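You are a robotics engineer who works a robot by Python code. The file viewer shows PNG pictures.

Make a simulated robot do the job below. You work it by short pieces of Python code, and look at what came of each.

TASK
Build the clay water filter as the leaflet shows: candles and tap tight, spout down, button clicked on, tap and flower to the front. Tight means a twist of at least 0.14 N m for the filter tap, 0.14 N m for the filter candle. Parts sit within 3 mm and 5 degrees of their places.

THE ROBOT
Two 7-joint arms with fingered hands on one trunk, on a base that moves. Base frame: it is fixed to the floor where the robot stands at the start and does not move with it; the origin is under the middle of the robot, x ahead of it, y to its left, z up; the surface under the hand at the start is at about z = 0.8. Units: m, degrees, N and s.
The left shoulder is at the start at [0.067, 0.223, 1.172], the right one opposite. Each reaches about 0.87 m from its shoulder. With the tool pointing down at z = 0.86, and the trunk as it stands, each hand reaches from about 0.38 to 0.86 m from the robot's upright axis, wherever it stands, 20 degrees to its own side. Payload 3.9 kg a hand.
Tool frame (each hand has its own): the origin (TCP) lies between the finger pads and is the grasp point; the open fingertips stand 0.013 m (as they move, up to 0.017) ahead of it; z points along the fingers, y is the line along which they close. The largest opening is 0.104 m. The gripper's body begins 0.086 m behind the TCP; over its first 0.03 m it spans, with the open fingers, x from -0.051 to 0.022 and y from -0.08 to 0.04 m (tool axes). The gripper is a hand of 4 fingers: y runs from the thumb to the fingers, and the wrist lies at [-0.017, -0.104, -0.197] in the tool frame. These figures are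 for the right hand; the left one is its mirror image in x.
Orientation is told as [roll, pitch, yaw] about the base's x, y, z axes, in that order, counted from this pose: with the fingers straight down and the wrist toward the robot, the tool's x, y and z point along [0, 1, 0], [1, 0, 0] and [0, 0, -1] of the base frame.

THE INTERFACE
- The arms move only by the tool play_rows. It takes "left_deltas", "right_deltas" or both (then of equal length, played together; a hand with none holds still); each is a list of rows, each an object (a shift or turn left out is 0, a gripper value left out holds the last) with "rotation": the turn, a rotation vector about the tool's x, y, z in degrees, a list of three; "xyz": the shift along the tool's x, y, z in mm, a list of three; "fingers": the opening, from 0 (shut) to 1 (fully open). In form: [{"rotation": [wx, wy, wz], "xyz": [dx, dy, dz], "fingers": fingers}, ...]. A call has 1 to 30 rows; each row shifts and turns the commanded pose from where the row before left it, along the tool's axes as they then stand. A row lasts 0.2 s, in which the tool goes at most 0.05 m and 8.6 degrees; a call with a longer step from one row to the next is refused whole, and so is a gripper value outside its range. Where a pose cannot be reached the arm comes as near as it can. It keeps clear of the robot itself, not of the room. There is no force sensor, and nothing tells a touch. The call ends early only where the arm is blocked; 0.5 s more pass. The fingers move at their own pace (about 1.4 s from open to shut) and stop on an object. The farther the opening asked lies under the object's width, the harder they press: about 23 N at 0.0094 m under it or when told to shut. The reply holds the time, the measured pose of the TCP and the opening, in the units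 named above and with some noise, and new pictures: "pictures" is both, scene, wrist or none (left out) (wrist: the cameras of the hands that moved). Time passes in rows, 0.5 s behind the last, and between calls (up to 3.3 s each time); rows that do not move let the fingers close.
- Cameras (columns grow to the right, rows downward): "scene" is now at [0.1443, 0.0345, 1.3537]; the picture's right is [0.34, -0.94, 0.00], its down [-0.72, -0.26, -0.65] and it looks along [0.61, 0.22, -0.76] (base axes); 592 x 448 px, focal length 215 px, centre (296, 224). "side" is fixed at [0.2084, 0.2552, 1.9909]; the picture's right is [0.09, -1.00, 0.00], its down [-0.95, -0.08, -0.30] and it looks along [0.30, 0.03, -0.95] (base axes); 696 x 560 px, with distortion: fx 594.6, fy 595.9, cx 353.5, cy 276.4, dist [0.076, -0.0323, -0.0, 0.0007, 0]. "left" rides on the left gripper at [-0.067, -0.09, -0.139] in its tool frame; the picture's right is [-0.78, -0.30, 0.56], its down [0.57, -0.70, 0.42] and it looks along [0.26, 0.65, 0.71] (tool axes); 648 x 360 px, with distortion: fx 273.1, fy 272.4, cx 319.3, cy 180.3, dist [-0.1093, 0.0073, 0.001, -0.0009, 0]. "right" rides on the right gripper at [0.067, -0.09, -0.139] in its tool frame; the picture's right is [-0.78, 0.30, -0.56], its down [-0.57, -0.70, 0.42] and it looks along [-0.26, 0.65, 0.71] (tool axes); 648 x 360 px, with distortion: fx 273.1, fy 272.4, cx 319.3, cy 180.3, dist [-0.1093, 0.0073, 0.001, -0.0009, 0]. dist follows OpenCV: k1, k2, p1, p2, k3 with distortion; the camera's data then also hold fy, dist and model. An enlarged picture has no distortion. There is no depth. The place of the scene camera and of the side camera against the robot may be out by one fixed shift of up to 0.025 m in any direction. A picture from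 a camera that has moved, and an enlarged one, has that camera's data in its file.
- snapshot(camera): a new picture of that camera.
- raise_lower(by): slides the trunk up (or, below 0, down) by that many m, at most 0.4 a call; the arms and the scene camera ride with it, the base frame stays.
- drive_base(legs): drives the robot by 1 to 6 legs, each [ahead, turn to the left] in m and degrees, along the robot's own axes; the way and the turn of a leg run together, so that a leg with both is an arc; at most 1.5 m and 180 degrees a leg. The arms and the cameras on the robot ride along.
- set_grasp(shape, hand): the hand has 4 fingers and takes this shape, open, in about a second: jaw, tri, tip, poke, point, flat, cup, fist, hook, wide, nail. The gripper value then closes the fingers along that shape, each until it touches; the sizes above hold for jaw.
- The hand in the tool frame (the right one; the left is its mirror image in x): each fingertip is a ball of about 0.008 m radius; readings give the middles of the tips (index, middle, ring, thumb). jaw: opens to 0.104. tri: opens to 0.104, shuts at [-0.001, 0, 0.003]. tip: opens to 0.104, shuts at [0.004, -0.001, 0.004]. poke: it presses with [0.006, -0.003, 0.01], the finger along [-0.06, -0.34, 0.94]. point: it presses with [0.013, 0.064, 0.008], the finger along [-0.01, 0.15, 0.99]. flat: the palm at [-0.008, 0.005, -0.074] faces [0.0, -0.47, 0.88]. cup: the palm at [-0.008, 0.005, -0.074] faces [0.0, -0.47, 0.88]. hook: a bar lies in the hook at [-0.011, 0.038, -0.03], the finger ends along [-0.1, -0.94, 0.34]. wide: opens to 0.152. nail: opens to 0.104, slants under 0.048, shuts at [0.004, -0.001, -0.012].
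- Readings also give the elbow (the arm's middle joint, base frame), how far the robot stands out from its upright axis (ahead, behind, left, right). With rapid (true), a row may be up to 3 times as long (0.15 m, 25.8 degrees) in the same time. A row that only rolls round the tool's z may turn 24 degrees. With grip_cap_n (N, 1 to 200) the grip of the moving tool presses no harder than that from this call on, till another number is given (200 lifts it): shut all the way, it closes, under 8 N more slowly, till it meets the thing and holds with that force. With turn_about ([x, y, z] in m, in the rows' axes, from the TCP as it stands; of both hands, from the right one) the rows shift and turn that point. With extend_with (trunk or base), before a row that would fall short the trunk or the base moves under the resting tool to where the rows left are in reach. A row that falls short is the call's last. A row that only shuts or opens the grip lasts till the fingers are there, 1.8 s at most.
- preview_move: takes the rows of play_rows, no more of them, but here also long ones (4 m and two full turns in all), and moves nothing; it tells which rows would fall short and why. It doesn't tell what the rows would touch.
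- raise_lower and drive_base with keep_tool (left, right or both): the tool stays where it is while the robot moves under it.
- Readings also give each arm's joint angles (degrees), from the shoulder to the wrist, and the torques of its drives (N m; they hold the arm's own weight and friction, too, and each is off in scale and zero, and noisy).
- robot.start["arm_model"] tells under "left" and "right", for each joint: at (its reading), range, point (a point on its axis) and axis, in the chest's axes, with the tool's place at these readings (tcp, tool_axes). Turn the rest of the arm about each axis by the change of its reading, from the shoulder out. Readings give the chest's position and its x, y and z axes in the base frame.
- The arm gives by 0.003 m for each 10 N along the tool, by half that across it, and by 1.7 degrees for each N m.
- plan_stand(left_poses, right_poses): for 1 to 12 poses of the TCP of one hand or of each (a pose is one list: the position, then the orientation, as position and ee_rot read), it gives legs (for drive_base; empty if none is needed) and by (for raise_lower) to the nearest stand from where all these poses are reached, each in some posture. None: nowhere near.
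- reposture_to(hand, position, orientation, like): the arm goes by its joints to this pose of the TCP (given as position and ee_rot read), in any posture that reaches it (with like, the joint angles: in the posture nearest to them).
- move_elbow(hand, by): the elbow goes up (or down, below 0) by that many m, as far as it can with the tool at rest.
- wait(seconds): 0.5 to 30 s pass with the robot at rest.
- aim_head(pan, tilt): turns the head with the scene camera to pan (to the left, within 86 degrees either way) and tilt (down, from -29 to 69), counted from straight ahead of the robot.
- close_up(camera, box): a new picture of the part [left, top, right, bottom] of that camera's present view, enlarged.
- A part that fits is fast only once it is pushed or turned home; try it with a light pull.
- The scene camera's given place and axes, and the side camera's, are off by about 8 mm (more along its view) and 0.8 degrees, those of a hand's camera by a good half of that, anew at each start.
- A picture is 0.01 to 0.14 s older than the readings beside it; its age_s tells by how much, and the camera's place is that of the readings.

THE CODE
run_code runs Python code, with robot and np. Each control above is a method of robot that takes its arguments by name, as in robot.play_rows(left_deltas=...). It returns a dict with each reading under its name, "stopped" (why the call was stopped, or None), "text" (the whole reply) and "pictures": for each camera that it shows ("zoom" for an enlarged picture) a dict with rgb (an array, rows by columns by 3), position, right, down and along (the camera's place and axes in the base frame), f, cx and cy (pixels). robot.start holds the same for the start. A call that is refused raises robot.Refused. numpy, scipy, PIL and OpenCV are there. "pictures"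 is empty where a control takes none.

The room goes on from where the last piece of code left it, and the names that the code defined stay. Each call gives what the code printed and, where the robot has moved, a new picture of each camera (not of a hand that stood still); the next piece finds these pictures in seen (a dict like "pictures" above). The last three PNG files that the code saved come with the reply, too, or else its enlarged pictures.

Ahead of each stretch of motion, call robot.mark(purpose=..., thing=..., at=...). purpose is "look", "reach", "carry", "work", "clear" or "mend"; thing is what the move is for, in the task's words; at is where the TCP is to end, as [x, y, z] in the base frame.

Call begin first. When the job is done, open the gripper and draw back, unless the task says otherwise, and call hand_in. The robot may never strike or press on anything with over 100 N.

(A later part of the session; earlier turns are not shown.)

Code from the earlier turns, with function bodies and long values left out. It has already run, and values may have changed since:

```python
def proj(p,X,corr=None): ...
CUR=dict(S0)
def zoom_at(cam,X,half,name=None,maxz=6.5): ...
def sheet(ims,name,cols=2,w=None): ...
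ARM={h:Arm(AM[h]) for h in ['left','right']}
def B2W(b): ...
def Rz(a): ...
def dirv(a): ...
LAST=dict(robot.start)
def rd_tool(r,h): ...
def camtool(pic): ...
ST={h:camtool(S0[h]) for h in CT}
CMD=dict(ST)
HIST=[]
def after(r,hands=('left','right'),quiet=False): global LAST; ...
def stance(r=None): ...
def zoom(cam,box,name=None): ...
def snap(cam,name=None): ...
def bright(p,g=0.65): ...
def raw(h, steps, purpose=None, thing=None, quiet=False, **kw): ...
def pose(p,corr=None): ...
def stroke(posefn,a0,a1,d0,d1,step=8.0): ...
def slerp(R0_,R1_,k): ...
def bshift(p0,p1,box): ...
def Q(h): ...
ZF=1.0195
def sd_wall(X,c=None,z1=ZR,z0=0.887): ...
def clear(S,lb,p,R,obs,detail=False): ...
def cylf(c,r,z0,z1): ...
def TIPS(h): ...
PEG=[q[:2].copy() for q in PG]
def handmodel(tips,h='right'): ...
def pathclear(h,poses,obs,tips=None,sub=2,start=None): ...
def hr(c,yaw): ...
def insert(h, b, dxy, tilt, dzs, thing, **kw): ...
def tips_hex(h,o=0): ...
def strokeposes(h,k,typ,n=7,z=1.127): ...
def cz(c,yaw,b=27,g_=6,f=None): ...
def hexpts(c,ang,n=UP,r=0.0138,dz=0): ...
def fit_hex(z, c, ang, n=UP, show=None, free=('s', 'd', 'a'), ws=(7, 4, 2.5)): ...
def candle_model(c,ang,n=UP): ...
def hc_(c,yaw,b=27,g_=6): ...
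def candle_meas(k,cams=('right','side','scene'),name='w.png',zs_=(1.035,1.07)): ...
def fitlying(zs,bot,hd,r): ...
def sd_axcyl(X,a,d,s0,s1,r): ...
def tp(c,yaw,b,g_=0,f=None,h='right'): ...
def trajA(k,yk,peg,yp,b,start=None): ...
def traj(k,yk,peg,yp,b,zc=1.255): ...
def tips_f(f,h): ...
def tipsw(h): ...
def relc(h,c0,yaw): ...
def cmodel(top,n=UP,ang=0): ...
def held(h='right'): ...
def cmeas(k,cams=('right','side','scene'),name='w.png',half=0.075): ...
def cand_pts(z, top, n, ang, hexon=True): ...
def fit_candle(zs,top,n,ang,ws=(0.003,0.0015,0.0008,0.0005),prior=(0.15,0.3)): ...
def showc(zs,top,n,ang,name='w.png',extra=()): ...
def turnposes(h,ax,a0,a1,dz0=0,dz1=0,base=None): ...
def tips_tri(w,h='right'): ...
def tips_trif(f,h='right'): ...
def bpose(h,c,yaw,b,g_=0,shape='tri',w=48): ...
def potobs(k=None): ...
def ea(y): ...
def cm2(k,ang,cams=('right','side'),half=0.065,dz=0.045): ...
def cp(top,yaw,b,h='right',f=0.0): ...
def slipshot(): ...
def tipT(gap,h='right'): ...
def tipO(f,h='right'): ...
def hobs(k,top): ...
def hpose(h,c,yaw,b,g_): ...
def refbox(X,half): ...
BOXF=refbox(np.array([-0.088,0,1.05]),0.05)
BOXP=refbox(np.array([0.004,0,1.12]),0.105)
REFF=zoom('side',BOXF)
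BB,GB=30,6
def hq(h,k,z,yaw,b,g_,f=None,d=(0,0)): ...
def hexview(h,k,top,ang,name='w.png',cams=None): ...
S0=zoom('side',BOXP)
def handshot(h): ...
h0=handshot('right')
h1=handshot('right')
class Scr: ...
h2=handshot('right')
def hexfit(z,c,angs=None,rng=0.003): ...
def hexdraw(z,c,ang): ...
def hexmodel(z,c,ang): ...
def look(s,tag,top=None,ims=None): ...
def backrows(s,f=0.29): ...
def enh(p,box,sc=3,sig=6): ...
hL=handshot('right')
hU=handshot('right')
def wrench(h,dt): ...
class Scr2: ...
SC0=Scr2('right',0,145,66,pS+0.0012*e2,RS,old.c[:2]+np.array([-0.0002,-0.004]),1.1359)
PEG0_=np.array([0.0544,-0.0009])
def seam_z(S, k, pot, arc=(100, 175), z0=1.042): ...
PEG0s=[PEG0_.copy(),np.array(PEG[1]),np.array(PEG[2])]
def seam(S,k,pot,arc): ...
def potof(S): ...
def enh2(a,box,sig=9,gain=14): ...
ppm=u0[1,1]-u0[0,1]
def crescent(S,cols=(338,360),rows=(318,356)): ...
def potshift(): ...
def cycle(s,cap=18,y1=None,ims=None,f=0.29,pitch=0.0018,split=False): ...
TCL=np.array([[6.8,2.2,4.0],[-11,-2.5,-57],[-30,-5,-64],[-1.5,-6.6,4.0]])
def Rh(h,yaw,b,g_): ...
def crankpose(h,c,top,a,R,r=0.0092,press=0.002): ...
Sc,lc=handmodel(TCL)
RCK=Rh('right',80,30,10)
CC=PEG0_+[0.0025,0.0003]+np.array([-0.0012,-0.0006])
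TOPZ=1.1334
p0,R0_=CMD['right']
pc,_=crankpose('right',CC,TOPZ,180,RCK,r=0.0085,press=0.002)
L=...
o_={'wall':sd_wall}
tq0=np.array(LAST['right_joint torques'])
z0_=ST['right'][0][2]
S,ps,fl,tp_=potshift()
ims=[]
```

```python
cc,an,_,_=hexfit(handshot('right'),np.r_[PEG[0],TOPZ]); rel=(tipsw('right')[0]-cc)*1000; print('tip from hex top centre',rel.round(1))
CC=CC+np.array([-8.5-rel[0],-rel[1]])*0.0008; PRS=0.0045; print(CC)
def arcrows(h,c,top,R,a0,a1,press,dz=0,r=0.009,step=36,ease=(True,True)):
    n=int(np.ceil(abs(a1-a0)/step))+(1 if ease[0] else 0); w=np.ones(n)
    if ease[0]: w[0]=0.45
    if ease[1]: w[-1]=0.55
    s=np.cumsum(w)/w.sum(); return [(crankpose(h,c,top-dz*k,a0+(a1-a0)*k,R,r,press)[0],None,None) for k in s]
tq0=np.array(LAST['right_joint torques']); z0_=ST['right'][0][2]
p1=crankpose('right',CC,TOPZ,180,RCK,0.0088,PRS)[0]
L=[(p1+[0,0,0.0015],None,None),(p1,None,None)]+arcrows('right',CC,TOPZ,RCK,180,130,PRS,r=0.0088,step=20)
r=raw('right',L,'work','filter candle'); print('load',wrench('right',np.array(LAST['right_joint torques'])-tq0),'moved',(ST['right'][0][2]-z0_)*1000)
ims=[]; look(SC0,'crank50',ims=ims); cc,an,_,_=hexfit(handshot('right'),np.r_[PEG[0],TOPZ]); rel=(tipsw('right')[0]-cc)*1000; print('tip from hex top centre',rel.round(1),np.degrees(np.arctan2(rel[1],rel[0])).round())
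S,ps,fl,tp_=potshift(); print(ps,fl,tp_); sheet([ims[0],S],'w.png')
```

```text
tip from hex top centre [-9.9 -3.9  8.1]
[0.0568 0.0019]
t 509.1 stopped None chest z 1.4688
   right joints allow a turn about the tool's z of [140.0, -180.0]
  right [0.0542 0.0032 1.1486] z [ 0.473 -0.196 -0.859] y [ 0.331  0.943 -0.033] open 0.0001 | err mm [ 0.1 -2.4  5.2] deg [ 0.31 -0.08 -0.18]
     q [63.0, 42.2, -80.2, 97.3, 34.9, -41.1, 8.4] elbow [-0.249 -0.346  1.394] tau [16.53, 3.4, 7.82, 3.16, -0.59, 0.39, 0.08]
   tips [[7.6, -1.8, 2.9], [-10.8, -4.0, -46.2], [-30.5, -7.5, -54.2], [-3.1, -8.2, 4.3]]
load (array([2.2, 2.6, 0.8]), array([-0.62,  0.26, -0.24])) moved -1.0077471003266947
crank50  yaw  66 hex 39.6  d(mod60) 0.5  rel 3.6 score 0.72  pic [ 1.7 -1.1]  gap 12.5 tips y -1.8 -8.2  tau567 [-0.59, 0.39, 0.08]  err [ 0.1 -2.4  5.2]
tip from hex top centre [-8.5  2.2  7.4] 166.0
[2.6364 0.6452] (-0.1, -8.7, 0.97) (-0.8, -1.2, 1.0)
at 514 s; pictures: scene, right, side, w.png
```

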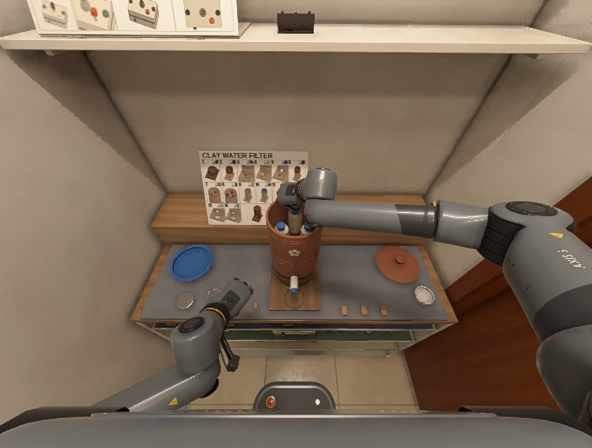

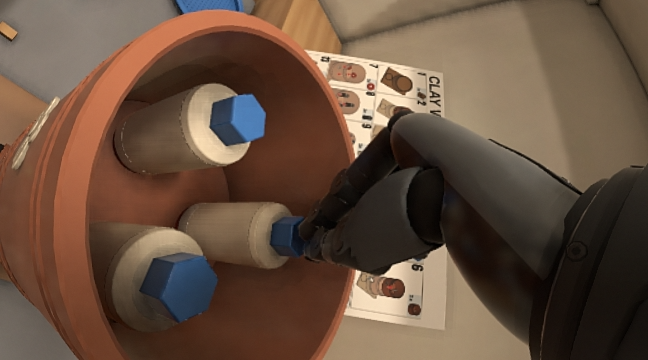

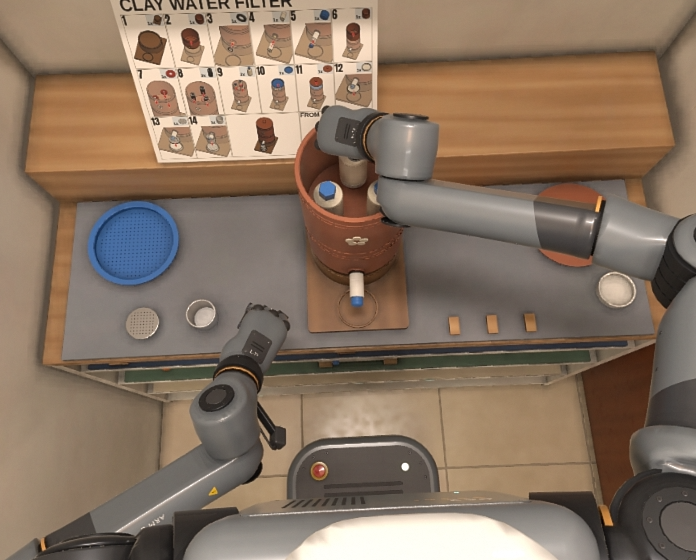

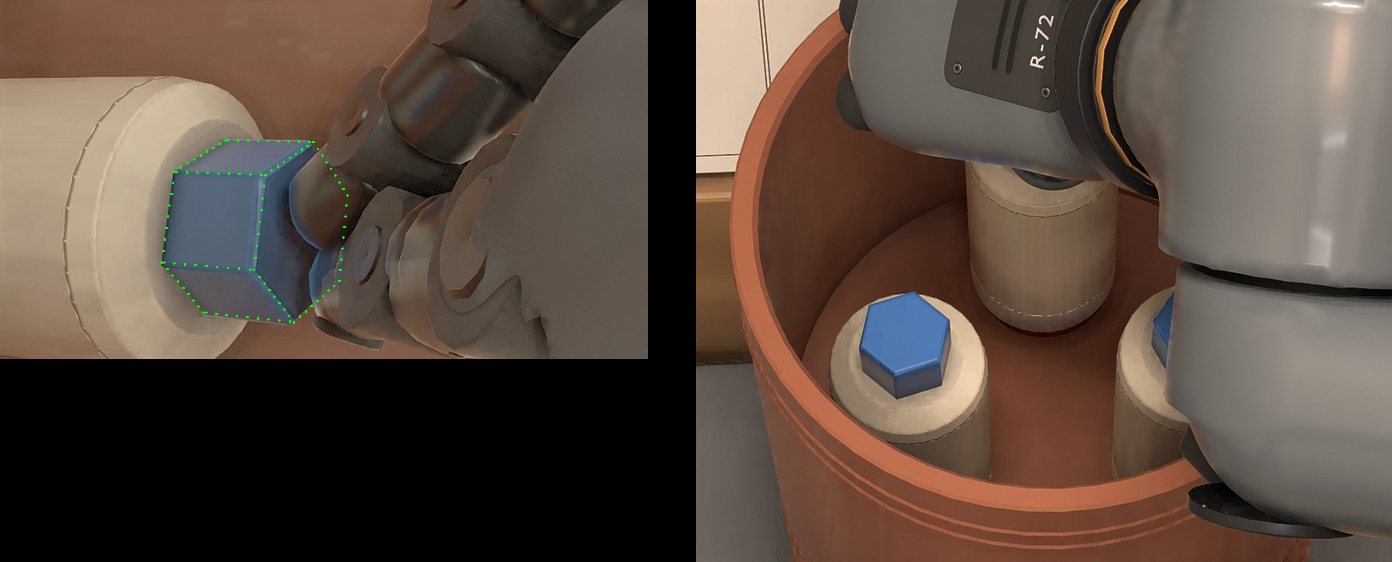

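```python
for r_ in HIST[-24:]:
    p,R=rd_tool(r_,'right'); print(r_['t'],p.round(4),r_['chest position'][2],np.round(r_['right_joint angles']).tolist(),r_['right_opening'])
```

```text
426.1 [0.0541 0.     1.15  ] 1.4675 [57.0, 41.0, -61.0, 90.0, 84.0, -45.0, -60.0] 0.0375
428.1 [0.0521 0.0002 1.1069] 1.4668 [54.0, 38.0, -62.0, 85.0, 83.0, -43.0, -64.0] 0.0375
429.6 [0.054  0.0004 1.1086] 1.4666 [54.0, 38.0, -62.0, 86.0, 83.0, -43.0, -64.0] 0.0498
432.0 [0.0529 0.0011 1.1954] 1.4666 [62.0, 36.0, -52.0, 74.0, 108.0, -68.0, -102.0] 0.0499
432.9 [0.0529 0.0015 1.1956] 1.4666 [62.0, 36.0, -52.0, 74.0, 108.0, -68.0, -102.0] 0.097
436.1 [0.0534 0.0027 1.1354] 1.4666 [60.0, 29.0, -52.0, 63.0, 108.0, -72.0, -115.0] 0.0303
437.9 [0.0541 0.0042 1.1351] 1.4657 [60.0, 29.0, -52.0, 62.0, 108.0, -72.0, -115.0] 0.0225
440.7 [0.0578 0.0005 1.1342] 1.4669 [43.0, 29.0, -59.0, 94.0, 17.0, -56.0, 8.0] 0.021
444.4 [0.0532 0.0034 1.1373] 1.4672 [62.0, 30.0, -55.0, 62.0, 111.0, -70.0, -116.0] 0.0285
447.1 [0.0572 0.0033 1.1349] 1.4683 [58.0, 40.0, -63.0, 84.0, 98.0, -44.0, -82.0] 0.0188
449.2 [ 0.0603 -0.0014  1.1341] 1.4667 [46.0, 32.0, -63.0, 94.0, 18.0, -53.0, 12.0] 0.0185
450.4 [0.0568 0.0029 1.1351] 1.4668 [46.0, 32.0, -63.0, 95.0, 18.0, -54.0, 12.0] 0.0321
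453.3 [0.0536 0.0033 1.1346] 1.4666 [64.0, 31.0, -59.0, 63.0, 115.0, -68.0, -117.0] 0.029
457.0 [0.0577 0.     1.1348] 1.4686 [50.0, 35.0, -68.0, 95.0, 19.0, -51.0, 16.0] 0.0187
461.6 [0.0551 0.0037 1.1349] 1.4673 [66.0, 31.0, -63.0, 61.0, 120.0, -66.0, -118.0] 0.0294
465.4 [ 0.0581 -0.0003  1.1339] 1.4655 [55.0, 38.0, -74.0, 95.0, 21.0, -49.0, 22.0] 0.0185
473.2 [ 0.0581 -0.0005  1.1338] 1.4671 [58.0, 39.0, -78.0, 95.0, 21.0, -48.0, 26.0] 0.0215
480.5 [ 0.0582 -0.0018  1.1334] 1.4654 [58.0, 39.0, -78.0, 95.0, 22.0, -47.0, 25.0] 0.0226
487.8 [ 0.0576 -0.002   1.1333] 1.4683 [54.0, 37.0, -73.0, 95.0, 21.0, -50.0, 21.0] 0.0227
495.2 [ 0.0576 -0.0022  1.133 ] 1.4641 [57.0, 39.0, -76.0, 96.0, 21.0, -49.0, 24.0] 0.0208
502.8 [0.0544 0.0007 1.1323] 1.4678 [56.0, 39.0, -76.0, 95.0, 21.0, -48.0, 24.0] 0.0215
506.0 [ 0.0509 -0.0065  1.1532] 1.4682 [63.0, 45.0, -80.0, 100.0, 35.0, -41.0, 8.0] 0.0001
507.1 [ 0.0511 -0.0055  1.1501] 1.4688 [62.0, 44.0, -80.0, 99.0, 35.0, -41.0, 8.0] 0.0001
509.1 [0.0549 0.0032 1.1493] 1.4688 [63.0, 42.0, -80.0, 97.0, 35.0, -41.0, 8.0] 0.0001
at 514 s; pictures: none, as the robot has not moved
```

```python
TM=np.array([3.5,-2.1,3.5])/1000
def hexrel(s,ims=None,tag=''):
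    h=s.h; z=handshot(h); c=np.r_[PEG[s.k],s.top]; cc,an,sc_,x=hexfit(z,c); R,t=pose(z); d=(cc-t); cz_=t+d*(s.top+s.zoff-t[2])/d[2]
    m=ST[h][0]+ST[h][1]@(TM*[1 if h=='right' else -1,1,1]); e1,e2=ea(s.y); o=(cz_-m)*1000; T=TIPS(h); dd=(an-s.ang+30)%60-30; s.ang=an; s.rel=(an+30-s.y)%60
    print('%-7s yaw %5.1f hex %.1f d %.1f rel %.1f sc %.2f | hex from pinch: along %.1f across %.1f up %.1f | gap %.1f y %.1f %.1f tau %s err %s'%(tag,s.y,an,dd,s.rel,sc_,o@e1,o@e2,o[2],np.linalg.norm(T[0]-T[3]),T[0,1],T[3,1],LAST[h+'_joint torques'][4:],((ST[h][0]-CMD[h][0])*1000).round(1)))
    if ims is not None: ims.append(hexdraw(z,cc,an))
    return o,dd
# re-base my aim on the readings (the hand stood 3 mm above and 2 mm right of it, unloaded)
CMD['right']=(CMD['right'][0]+np.array([-0.0003,-0.002,0.002]),CMD['right'][1])
PEG[0]=PEG0_+[0.0026,0.0006]; TOPZ=1.1333; YS0=39.6+3+60
p0,R0_=CMD['right']; pe,Re=hpose('right',np.r_[PEG[0]+[-0.0012,-0.0006],TOPZ-0.0075],YS0,BB,GB)
L=[(p0+[0,0,0.004],None,None),(p0+[0.001,-0.001,0.008],slerp(R0_,Re,0.2),0.29),(pe*0.6+p0*0.4+[0,0,0.016],slerp(R0_,Re,0.5),None),(pe+[0,0,0.02],slerp(R0_,Re,0.8),None),(pe+[0,0,0.014],Re,None),(pe+[0,0,0.007],None,None),(pe+[0,0,0.002],None,None),(pe,None,None)]
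print([np.round(q[0][2],4) for q in L],p0[2])
r=raw('right',L,'work','filter candle')
SC0.zoff=0.001; SC0.top=TOPZ; SC0.y=YS0; ims=[]; o,dd=hexrel(SC0,ims,'open'); sheet(ims,'w.png')
```

```text
[np.float64(1.1494), np.float64(1.1534), np.float64(1.1527), np.float64(1.1509), np.float64(1.1449), np.float64(1.1379), np.float64(1.1329), np.float64(1.1309)] 1.145395523211201
t 517.2 stopped None chest z 1.4657
   right joints allow a turn about the tool's z of [0.0, 0.0]
  right [ 0.0602 -0.0001  1.132 ] z [ 0.499  0.055 -0.865] y [-0.058  0.998  0.029] open 0.0269 | err mm [ 2.9 -1.2  1. ] deg [-0.06  0.02 -0.06]
     q [74.4, 46.7, -92.3, 93.7, 76.8, -17.9, -34.5] elbow [-0.241 -0.349  1.446] tau [19.02, 3.64, 8.58, 0.8, -0.97, 0.53, 0.11]
   tips [[9.3, 21.9, 4.0], [-10.8, -4.0, -46.2], [-30.5, -7.5, -54.2], [0.0, -23.3, 2.6]]
open    yaw 102.6 hex 44.4 d 4.7 rel 31.8 sc 0.76 | hex from pinch: along 4.0 across -0.8 up 7.2 | gap 46.2 y 21.9 -23.3 tau [-0.97, 0.53, 0.11] err [ 2.9 -1.2  1. ]
at 517 s; pictures: scene, right, side, w.png
```

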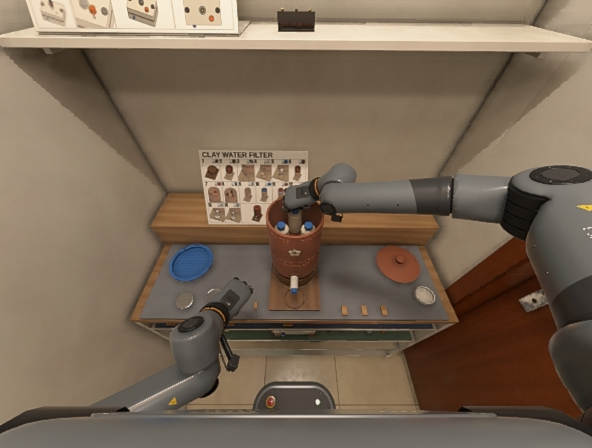

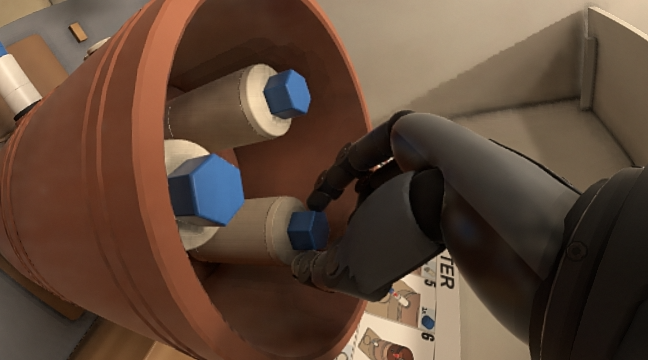

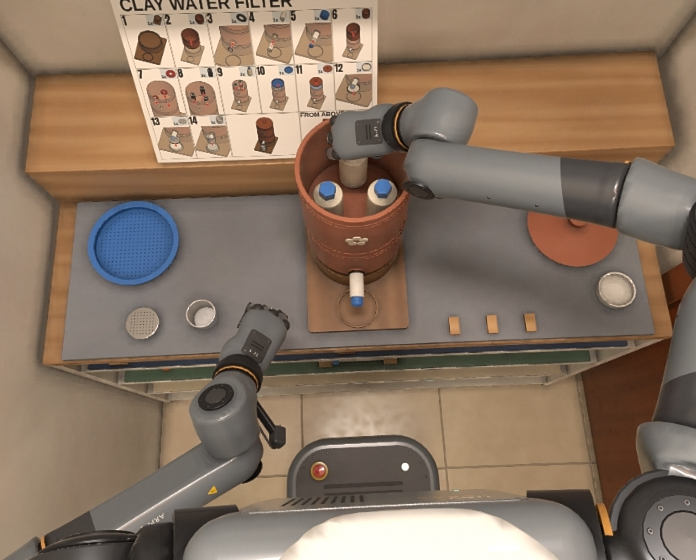

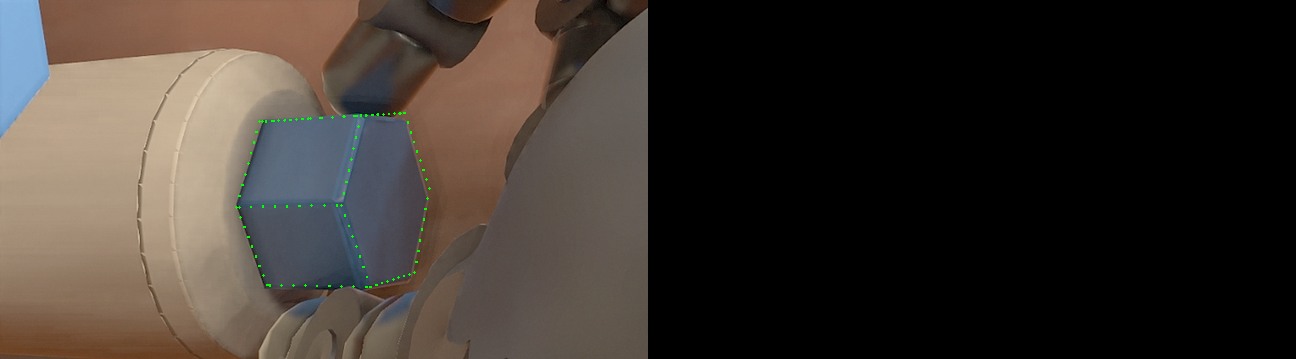

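```python
robot.mark(purpose='work',thing='filter candle',at=[float(x) for x in B2W(CMD['right'][0])])
r=robot.move_elbow(hand='right',by=-0.13); after(r,['right']); print(r['text'].split('\n')[0])
ims=[]; o,dd=hexrel(SC0,ims,'open')
for z,tag in ((h0,'first open'),(h1,'first closed'),(h2,'end1'),(hL,'end2 west'),(hU,'open2')):
    R,t=pose(z); pT,RT=camtool(z); top={'first open':1.1365,'first closed':1.1365,'end1':1.1362,'end2 west':1.1358,'open2':1.1358}[tag]; cc,an,_,x=hexfit(z,np.r_[PEG0_,top]); d=cc-t; cz_=t+d*(top+0.001-t[2])/d[2]
    yy=145 if 'first' in tag else 66; e1,e2=ea(yy); o=(cz_-pT-RT@TM)*1000; print(tag,round(o@e1,1),round(o@e2,1),round(o[2],1),proj(z,cc).round(0))
sheet(ims,'w.png')
```

```text
t 518.7 stopped None chest z 1.4672
  right [0.0587 0.0008 1.1328] z [ 0.499  0.054 -0.865] y [-0.058  0.998  0.029] open 0.0270 | err mm [ 1.4 -0.2  1.9] deg [-0.08  0.05 -0.09]
     q [45.7, 35.6, -52.9, 91.9, 63.6, -44.8, -51.2] elbow [-0.287 -0.34   1.317] tau [18.81, 2.86, 8.12, 4.57, -0.72, 0.73, 0.07]
t: 518.7
open    yaw 102.6 hex 44.0 d -0.3 rel 31.4 sc 0.78 | hex from pinch: along 3.5 across -1.4 up 6.4 | gap 46.2 y 21.9 -23.3 tau [-0.72, 0.73, 0.07] err [ 1.4 -0.2  1.9]
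first open 1.9 -2.2 6.0 [[384. 214.]]
first closed 2.0 -0.1 6.9 [[384. 207.]]
end1 0.6 0.5 7.6 [[384. 213.]]
end2 west 0.6 3.9 8.2 [[378. 202.]]
open2 -1.2 -0.4 7.3 [[383. 228.]]
at 519 s; pictures: scene, side, w.png
```

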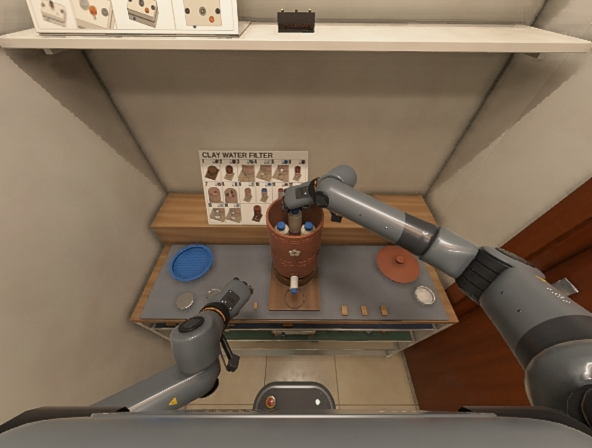

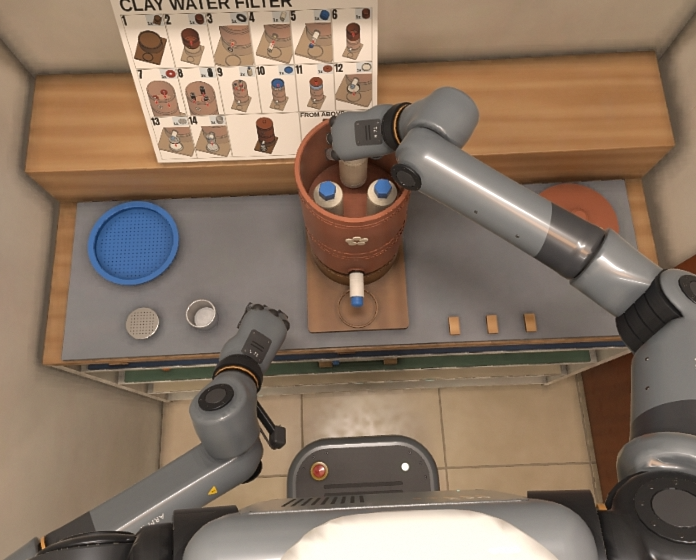

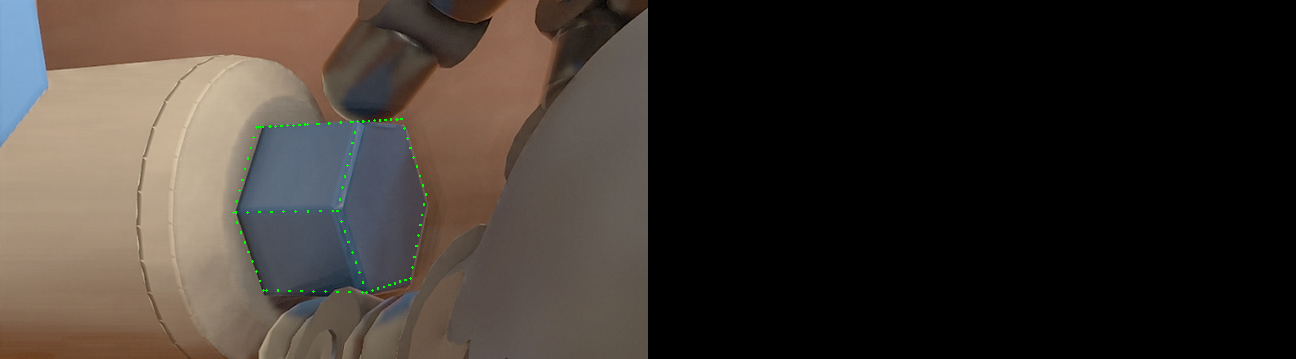

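```python
class Scr3:
    def __init__(s,h,k,b,g_,c,y,top,ang,y1,ymax):
        s.h,s.k,s.b,s.g,s.c,s.y,s.top,s.ang,s.y1,s.ymax=h,k,b,g_,np.array(c,float),y,top,ang,y1,ymax; s.zoff=0.001; s.tot=0; s.pitch=0.0018
    def pose(s,y,dz=0): return hpose(s.h,s.c+[0,0,dz],y,s.b,s.g)
    def rows(s,y0,y1,dz=0,off=None):
        n=int(np.ceil(abs(y1-y0)/8.4+0.9)); w=np.ones(n); w[0]=0.6; w[-1]=0.5; k=np.cumsum(w)/w.sum(); off=np.zeros(3) if off is None else off
        return [(s.pose(y0+(y1-y0)*a,dz*a)[0]+off*max(0,1-(i+1)/3),s.pose(y0+(y1-y0)*a)[1],None) for i,a in enumerate(k)]
    def start(s,rel=27):
        y=s.ang+30-rel; return y+60*np.floor((s.ymax-y)/60)
def report(s,y0,r,ims):
    S,ps,fl,tp_=potshift(); s.S=S; s.ps=ps; PEG[s.k]=PEG0s[s.k]+ps/1000
    o,d=hexrel(s,ims,'t%.0f'%r['t']); exp=s.y-y0; lag=(d-exp+12)%60-12; s.tot+=-(exp+lag); s.lag=lag; s.o=o; s.sk=None
    if s.k==0:
        try: s.sk=round((9.35-crescent(S))/ppm,2)
        except Exception: pass
    print('        stroke %.0f lag %.1f total %.0f pot %s flower %s tap %s sunk %s %s j6 %.0f elbow %.2f'%(-exp,lag,s.tot,ps.round(1),fl[:2],tp_[:2],s.sk,seam(S,0,ps/1000,(150,200))[1] if s.k==0 else '',LAST[s.h+'_joint angles'][5],LAST[s.h+'_elbow'][2]))
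def turn(s,cap=15,y1=None,ims=None,back=True,f=0.29):
    y1=s.y1 if y1 is None else y1; L=[]; off=CMD[s.h][0]-s.pose(s.y)[0]
    if back: y0=s.start(); L=[(None,None,f)]+s.rows(s.y,y0,off=off)
    else: y0=s.y; L=[(s.pose(y0)[0],None,None)] if np.abs(off).max()>2e-4 else []
    dz=s.pitch*(y0-y1)/360; L+=[(None,None,0.0),(None,None,None)]+s.rows(y0,y1,-dz)
    r=raw(s.h,L,'work','filter candle',quiet=True,grip_cap_n=cap); s.y=y1; s.c[2]-=dz; s.top-=dz
    if r['stopped']: print('STOPPED',r['text'])
    report(s,y0,r,ims); return r
e1,e2=ea(YS0); c0=np.r_[PEG[0]+[-0.0012,-0.0006],TOPZ-0.0075]
tot=SC0.tot; SC0=Scr3('right',0,BB,GB,c0+0.0007*e1-[0,0,0.0004],YS0,TOPZ,SC0.ang,74,146); SC0.tot=tot-5
ims=[]; turn(SC0,15,ims=ims,back=False)
for i in range(2):
    if abs(SC0.lag)>20 or SC0.ps[0]>3.1 or abs(SC0.ps[1])>1.5: print('halt'); break
    turn(SC0,15,ims=ims)
sheet(ims,'w.png')
```

```text
t521    yaw  74.0 hex 15.9 d -28.1 rel 31.9 sc 0.78 | hex from pinch: along 2.6 across -1.9 up 6.7 | gap 35.1 y 14.7 -18.9 tau [-1.2, 0.7, 0.06] err [ 1.  -0.6  1.9]
        stroke 29 lag 0.5 total 646 pot [2.6 0.6] flower (-0.3, -8.6) tap (-0.9, -1.2) sunk 3.23 1027.7 j6 -53 elbow 1.27
t528    yaw  74.0 hex 15.2 d -0.7 rel 31.2 sc 0.78 | hex from pinch: along 1.4 across -0.2 up 7.9 | gap 35.3 y 15.2 -18.9 tau [-1.61, 1.05, 0.08] err [ 1.9 -0.1  0.8]
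        stroke 65 lag 4.2 total 707 pot [2.6 0.6] flower (-0.5, -8.7) tap (-1.0, -1.3) sunk 3.4 1027.4 j6 -51 elbow 1.28
t534    yaw  74.0 hex 16.1 d 0.9 rel 32.1 sc 0.78 | hex from pinch: along 1.6 across -1.3 up 6.9 | gap 36.5 y 14.3 -21.0 tau [-1.44, 0.42, -0.16] err [0.7 0.6 1.7]
        stroke 64 lag 5.1 total 766 pot [2.7 0.6] flower (-0.5, -8.8) tap (-1.0, -1.5) sunk 3.79 1027.1 j6 -50 elbow 1.29
at 534 s; pictures: scene, right, side, w.png
```

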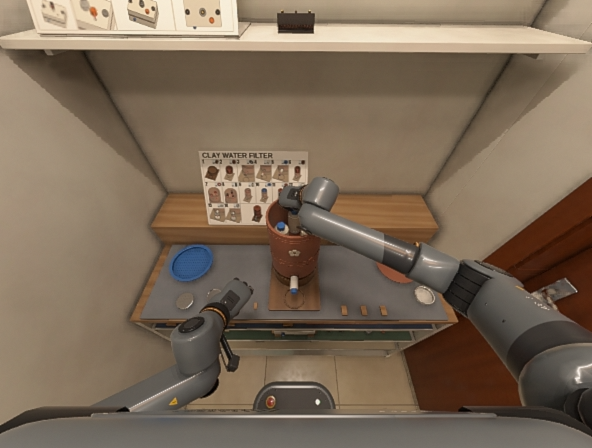

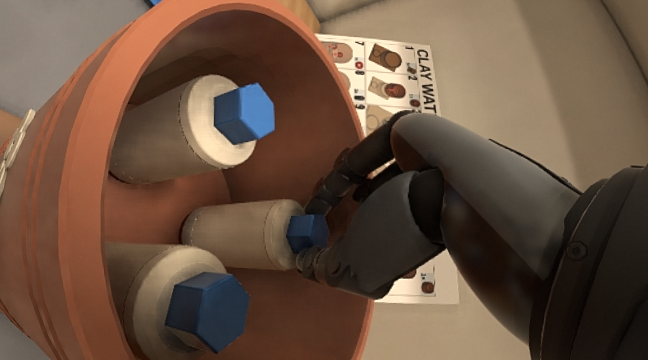

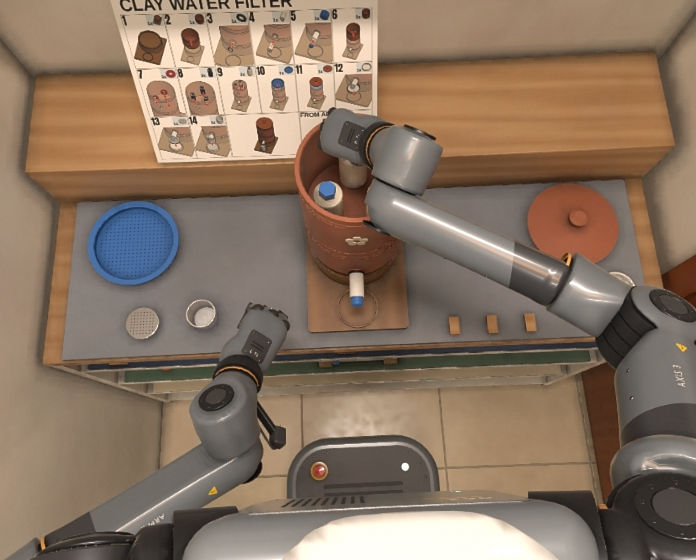

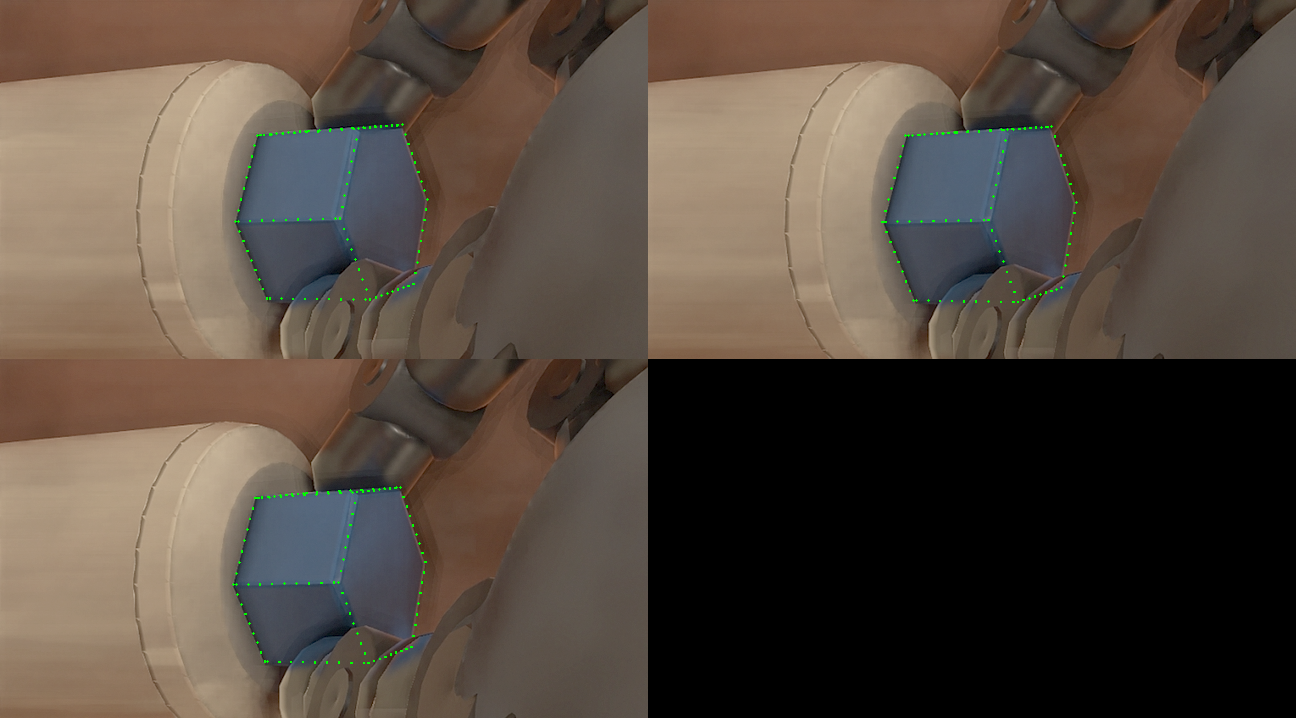

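```python
Scr3.start.__defaults__=(31,)
def runstrokes(s,n,cap=11):
    ims=[]; ps0=s.ps.copy()
    for i in range(n):
        r=turn(s,cap,ims=ims)
        if abs(s.rel-31.5)>7 or np.abs(s.ps-ps0).max()>0.7 or r['stopped'] or abs(LAST[s.h+'_joint angles'][5])<25: print('halt'); break
    sheet(ims[-4:],'w.png')
runstrokes(SC0,6)
```

```text
t540    yaw  74.0 hex 19.5 d 3.4 rel 35.5 sc 0.78 | hex from pinch: along 1.2 across 1.2 up 8.3 | gap 35.3 y 14.6 -19.6 tau [-1.55, 0.97, 0.05] err [ 1.  -0.1  0.3]
        stroke 61 lag 4.5 total 822 pot [2.7 0.6] flower (-0.7, -8.9) tap (-1.1, -1.6) sunk 3.96 1026.8 j6 -48 elbow 1.31
t546    yaw  74.0 hex 19.1 d -0.4 rel 35.1 sc 0.77 | hex from pinch: along 0.4 across 0.0 up 7.0 | gap 34.6 y 13.8 -19.5 tau [-1.37, 0.48, 0.01] err [ 2.2 -0.1  1.6]
        stroke 64 lag 4.1 total 883 pot [2.7 0.6] flower (-0.6, -8.9) tap (-1.1, -1.6) sunk 4.24 1026.5 j6 -46 elbow 1.32
t552    yaw  74.0 hex 19.3 d 0.3 rel 35.3 sc 0.77 | hex from pinch: along 0.2 across -0.2 up 7.0 | gap 36.0 y 13.8 -20.5 tau [-1.33, 0.55, 0.11] err [2.6 1.5 1.7]
        stroke 64 lag 4.3 total 943 pot [2.7 0.7] flower (-0.8, -9.0) tap (-1.2, -1.7) sunk 4.58 1026.2 j6 -43 elbow 1.35
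t559    yaw  74.0 hex 20.5 d 1.2 rel 36.5 sc 0.75 | hex from pinch: along 0.7 across 0.3 up 7.2 | gap 35.9 y 13.7 -20.5 tau [-1.42, 0.77, 0.13] err [ 1.8 -0.2  1.5]
        stroke 64 lag 5.5 total 1001 pot [2.8 0.7] flower (-0.8, -9.1) tap (-1.2, -1.7) sunk 4.74 1025.9 j6 -41 elbow 1.36
t565    yaw  74.0 hex 22.9 d 2.5 rel 38.9 sc 0.76 | hex from pinch: along 0.1 across 1.6 up 7.8 | gap 35.3 y 14.5 -19.2 tau [-1.48, 0.89, 0.16] err [2.2 0.7 0.8]
        stroke 65 lag 7.9 total 1059 pot [2.8 0.9] flower (-1.0, -9.1) tap (-1.3, -1.8) sunk 4.94 1025.7 j6 -41 elbow 1.36
halt
at 565 s; pictures: scene, right, side, w.png
```

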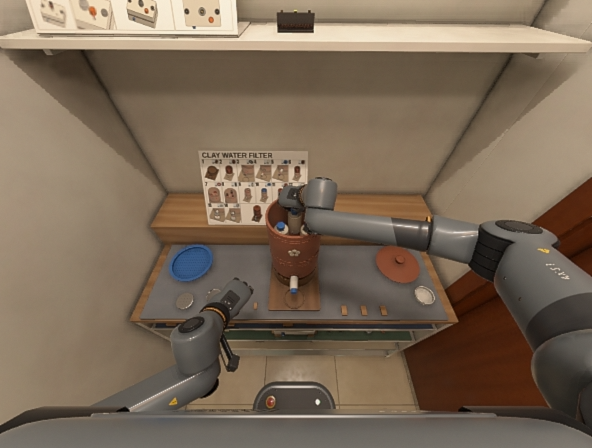

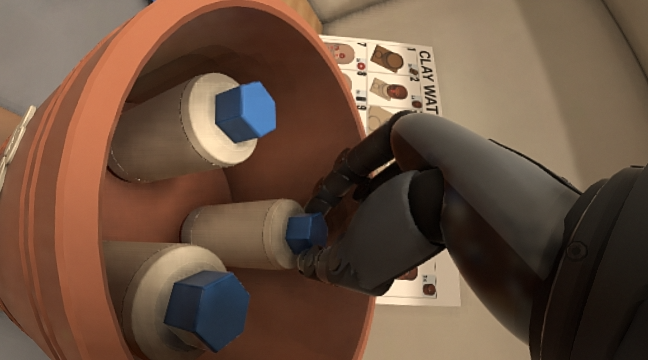

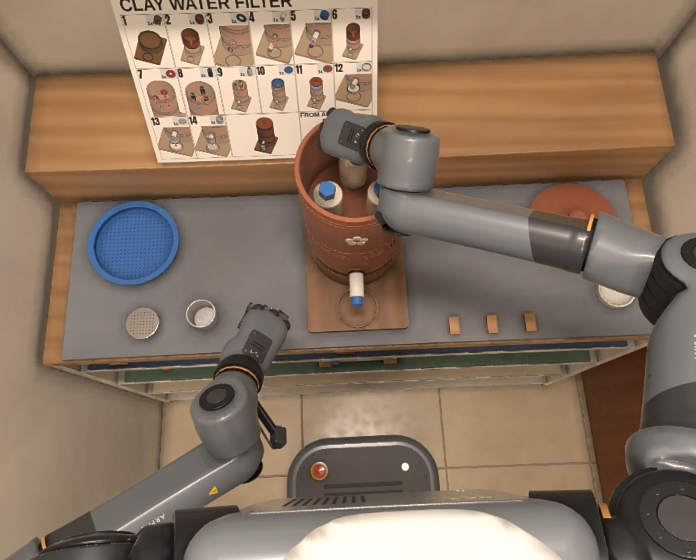

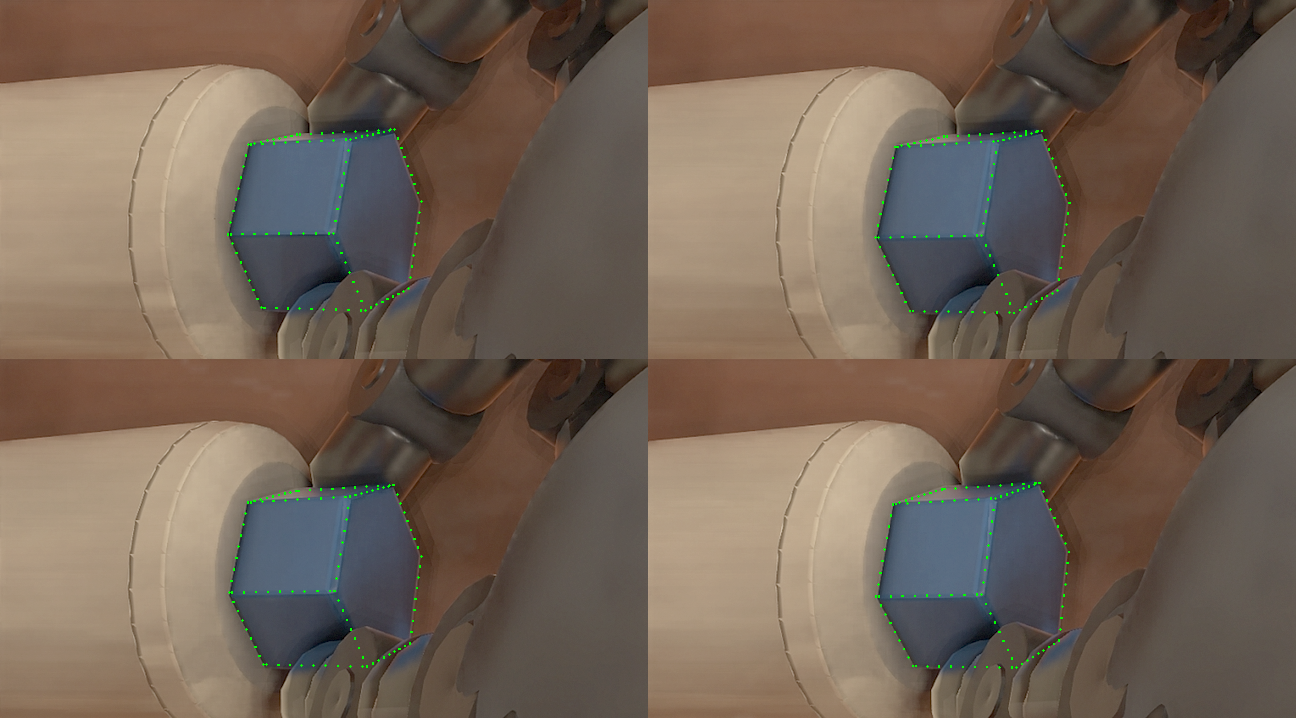

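```python
Scr3.start.__defaults__=(29,); SC0.ymax=147
ims=[]; r=turn(SC0,11,y1=72,ims=ims)
zb=zoom_at('right',np.r_[PEG[0],1.03],0.03,maxz=8); zs=zoom_at('side',np.r_[PEG[0],1.03],0.04,maxz=8); zc_=zoom_at('scene',np.r_[PEG[0],1.03],0.04,maxz=8)
sheet([ims[0],bright(zb,0.55),bright(zs,0.55),bright(zc_,0.55)],'w.png')
```

```text
t572    yaw  72.0 hex 1.1 d -21.8 rel 19.1 sc 0.76 | hex from pinch: along 1.0 across 7.1 up 7.2 | gap 31.0 y 12.8 -16.1 tau [-0.75, 0.86, 0.26] err [ 7.3 -2.   1.4]
        stroke 72 lag -9.9 total 1141 pot [0.5 1.6] flower (-3.8, -1.6) tap (-1.5, -1.6) sunk 4.11 1026.0 j6 -41 elbow 1.37
at 572 s; pictures: scene, right, side, w.png
```

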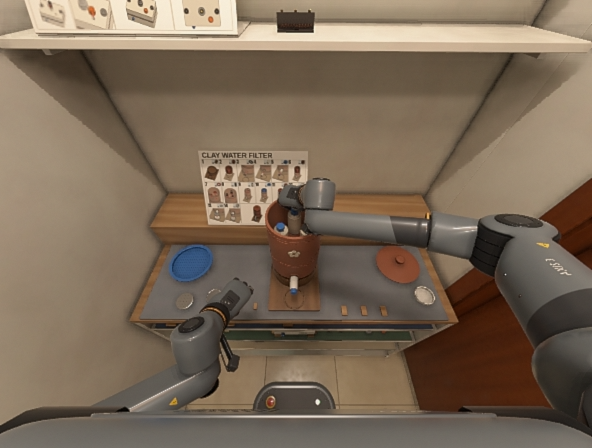

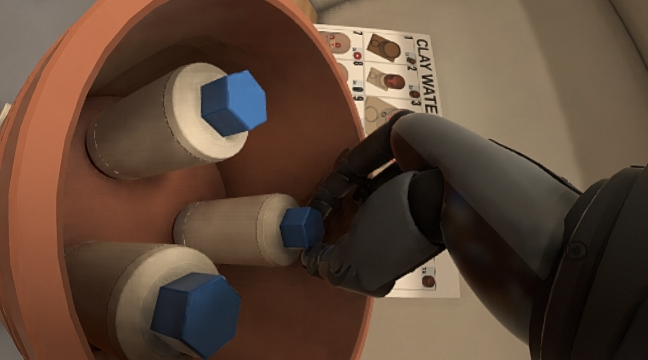

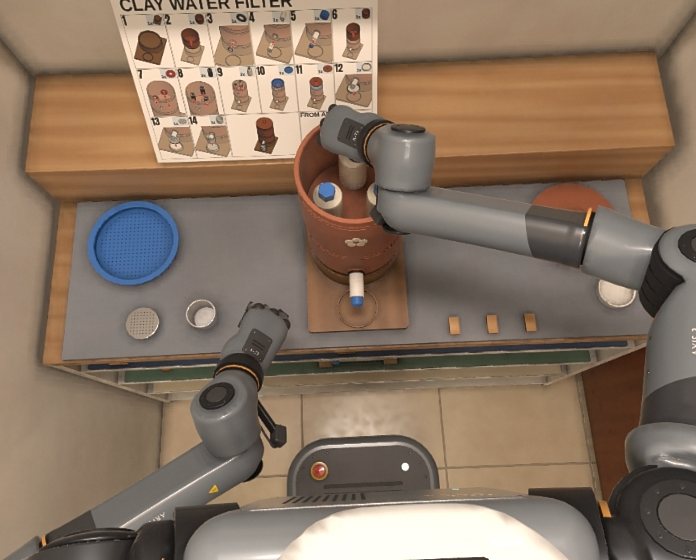

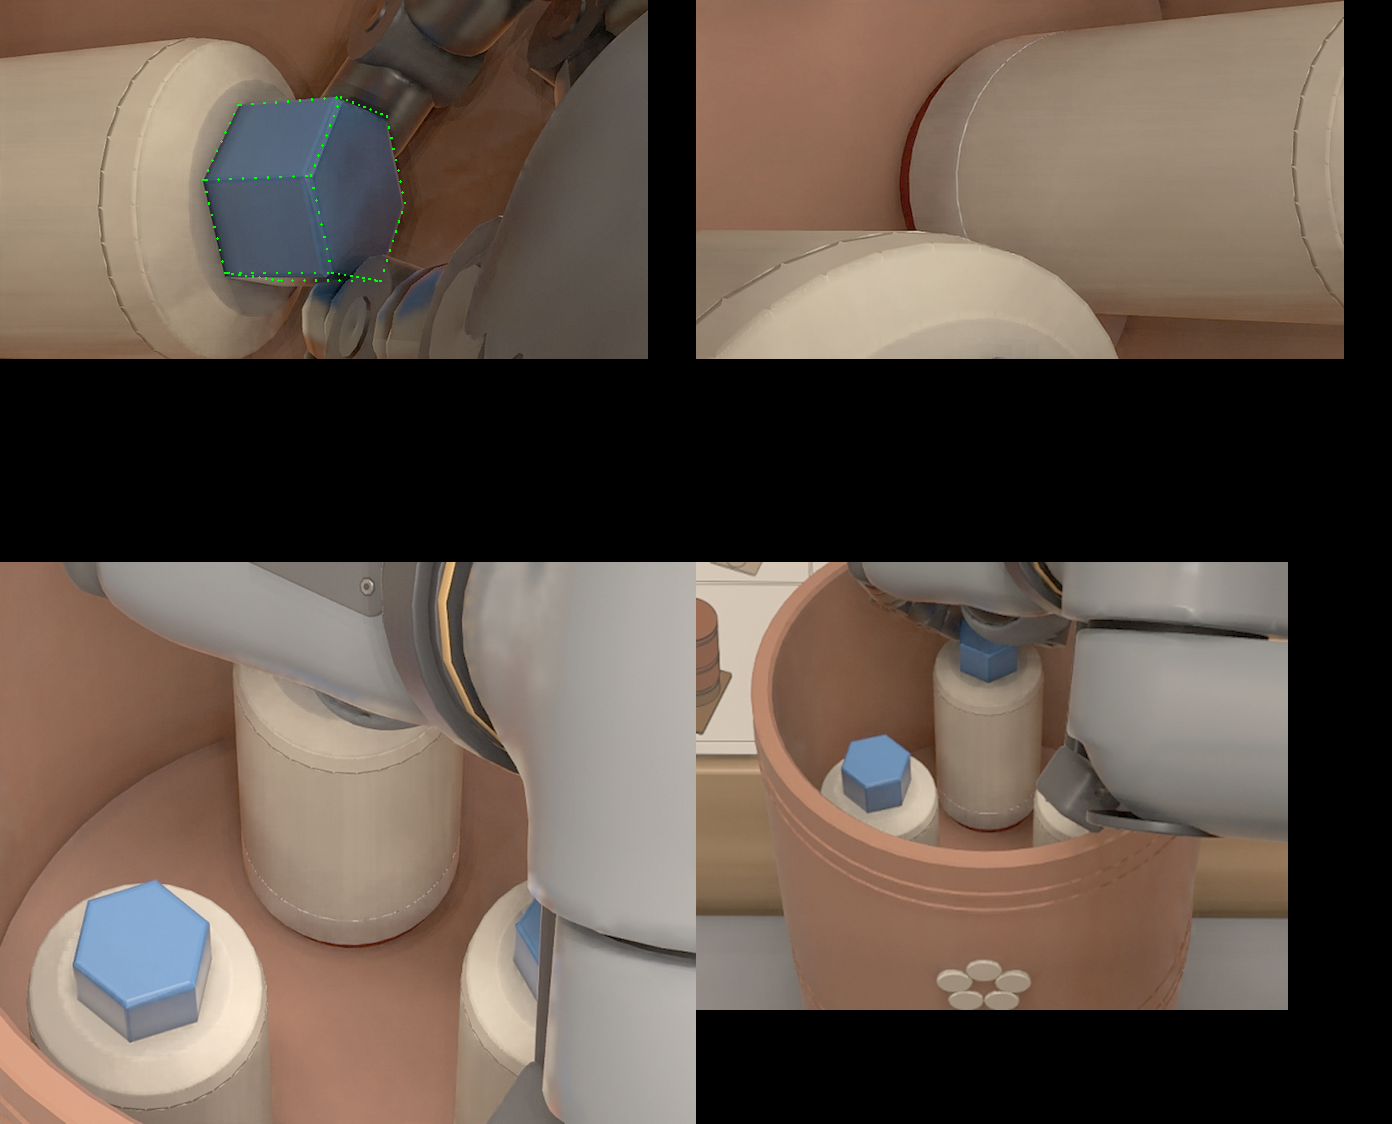

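```python
SC0.tot=1081; s=SC0; s.top=1.1365-0.0056; off0=CMD['right'][0]-s.pose(s.y)[0]
s.c=np.r_[s.c[:2]+[-0.0017,0.0009],s.top-0.0078]; y0=s.start(26); print(y0,s.c)
L=[(None,None,0.30)]+s.rows(s.y,y0,off=CMD['right'][0]-s.pose(s.y)[0])
r=raw('right',L,'work','filter candle',quiet=True); s.y=y0; ims=[]; hexrel(s,ims,'open')
S,ps,fl,tp_=potshift(); print(ps,fl,tp_,seam(S,0,ps/1000,(150,200)),LAST['right_joint angles'])
def taus(h,n=4):
    T=[LAST[h+'_joint torques']]
    for k in range(n): T.append(robot.wait(seconds=0.5)[h+'_joint torques'])
    return np.array(T)
def twist(h,dt,n=4):
    # force at the pinch and twist about the upright that the hand puts on the part
    a=ARM[h]; pp,RR,J,P_=a.jac(Q(h)); tm=RR@(TM*[1 if h=='right' else -1,1,1]); Jv=J[:3]+np.cross(J[3:].T,tm).T; A=np.c_[Jv.T,J[5]]
    sd=np.array([0.6,0.6,0.45,0.5,0.12,0.12,0.07]); Aw=A/sd[:,None]; C=np.linalg.inv(Aw.T@Aw); x=C@Aw.T@(np.array(dt)/sd)
    return (Rz(stance()[2])@x[:3]).round(1),round(float(x[3]),3),round(float(np.sqrt(C[3,3]*2/n)),3),round(float(J[5,6]),2)
sheet([ims[0],S],'w.png')
```

```text
125.12846860428596 [0.0539 0.0007 1.1231]
open    yaw 125.1 hex 57.1 d -4.1 rel 21.9 sc 0.76 | hex from pinch: along 0.5 across 3.1 up 7.2 | gap 43.8 y 18.9 -23.1 tau [-0.35, 0.2, 0.06] err [1.8 2.5 1.4]
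[0.5152 1.5806] (-3.8, -1.7, 0.98) (-1.4, -1.6, 1.0) (np.float64(1037.8), np.float64(1025.9)) [67.6, 41.0, -74.3, 79.0, 115.7, -41.0, -94.1]
at 575 s; pictures: scene, right, side, w.png
```

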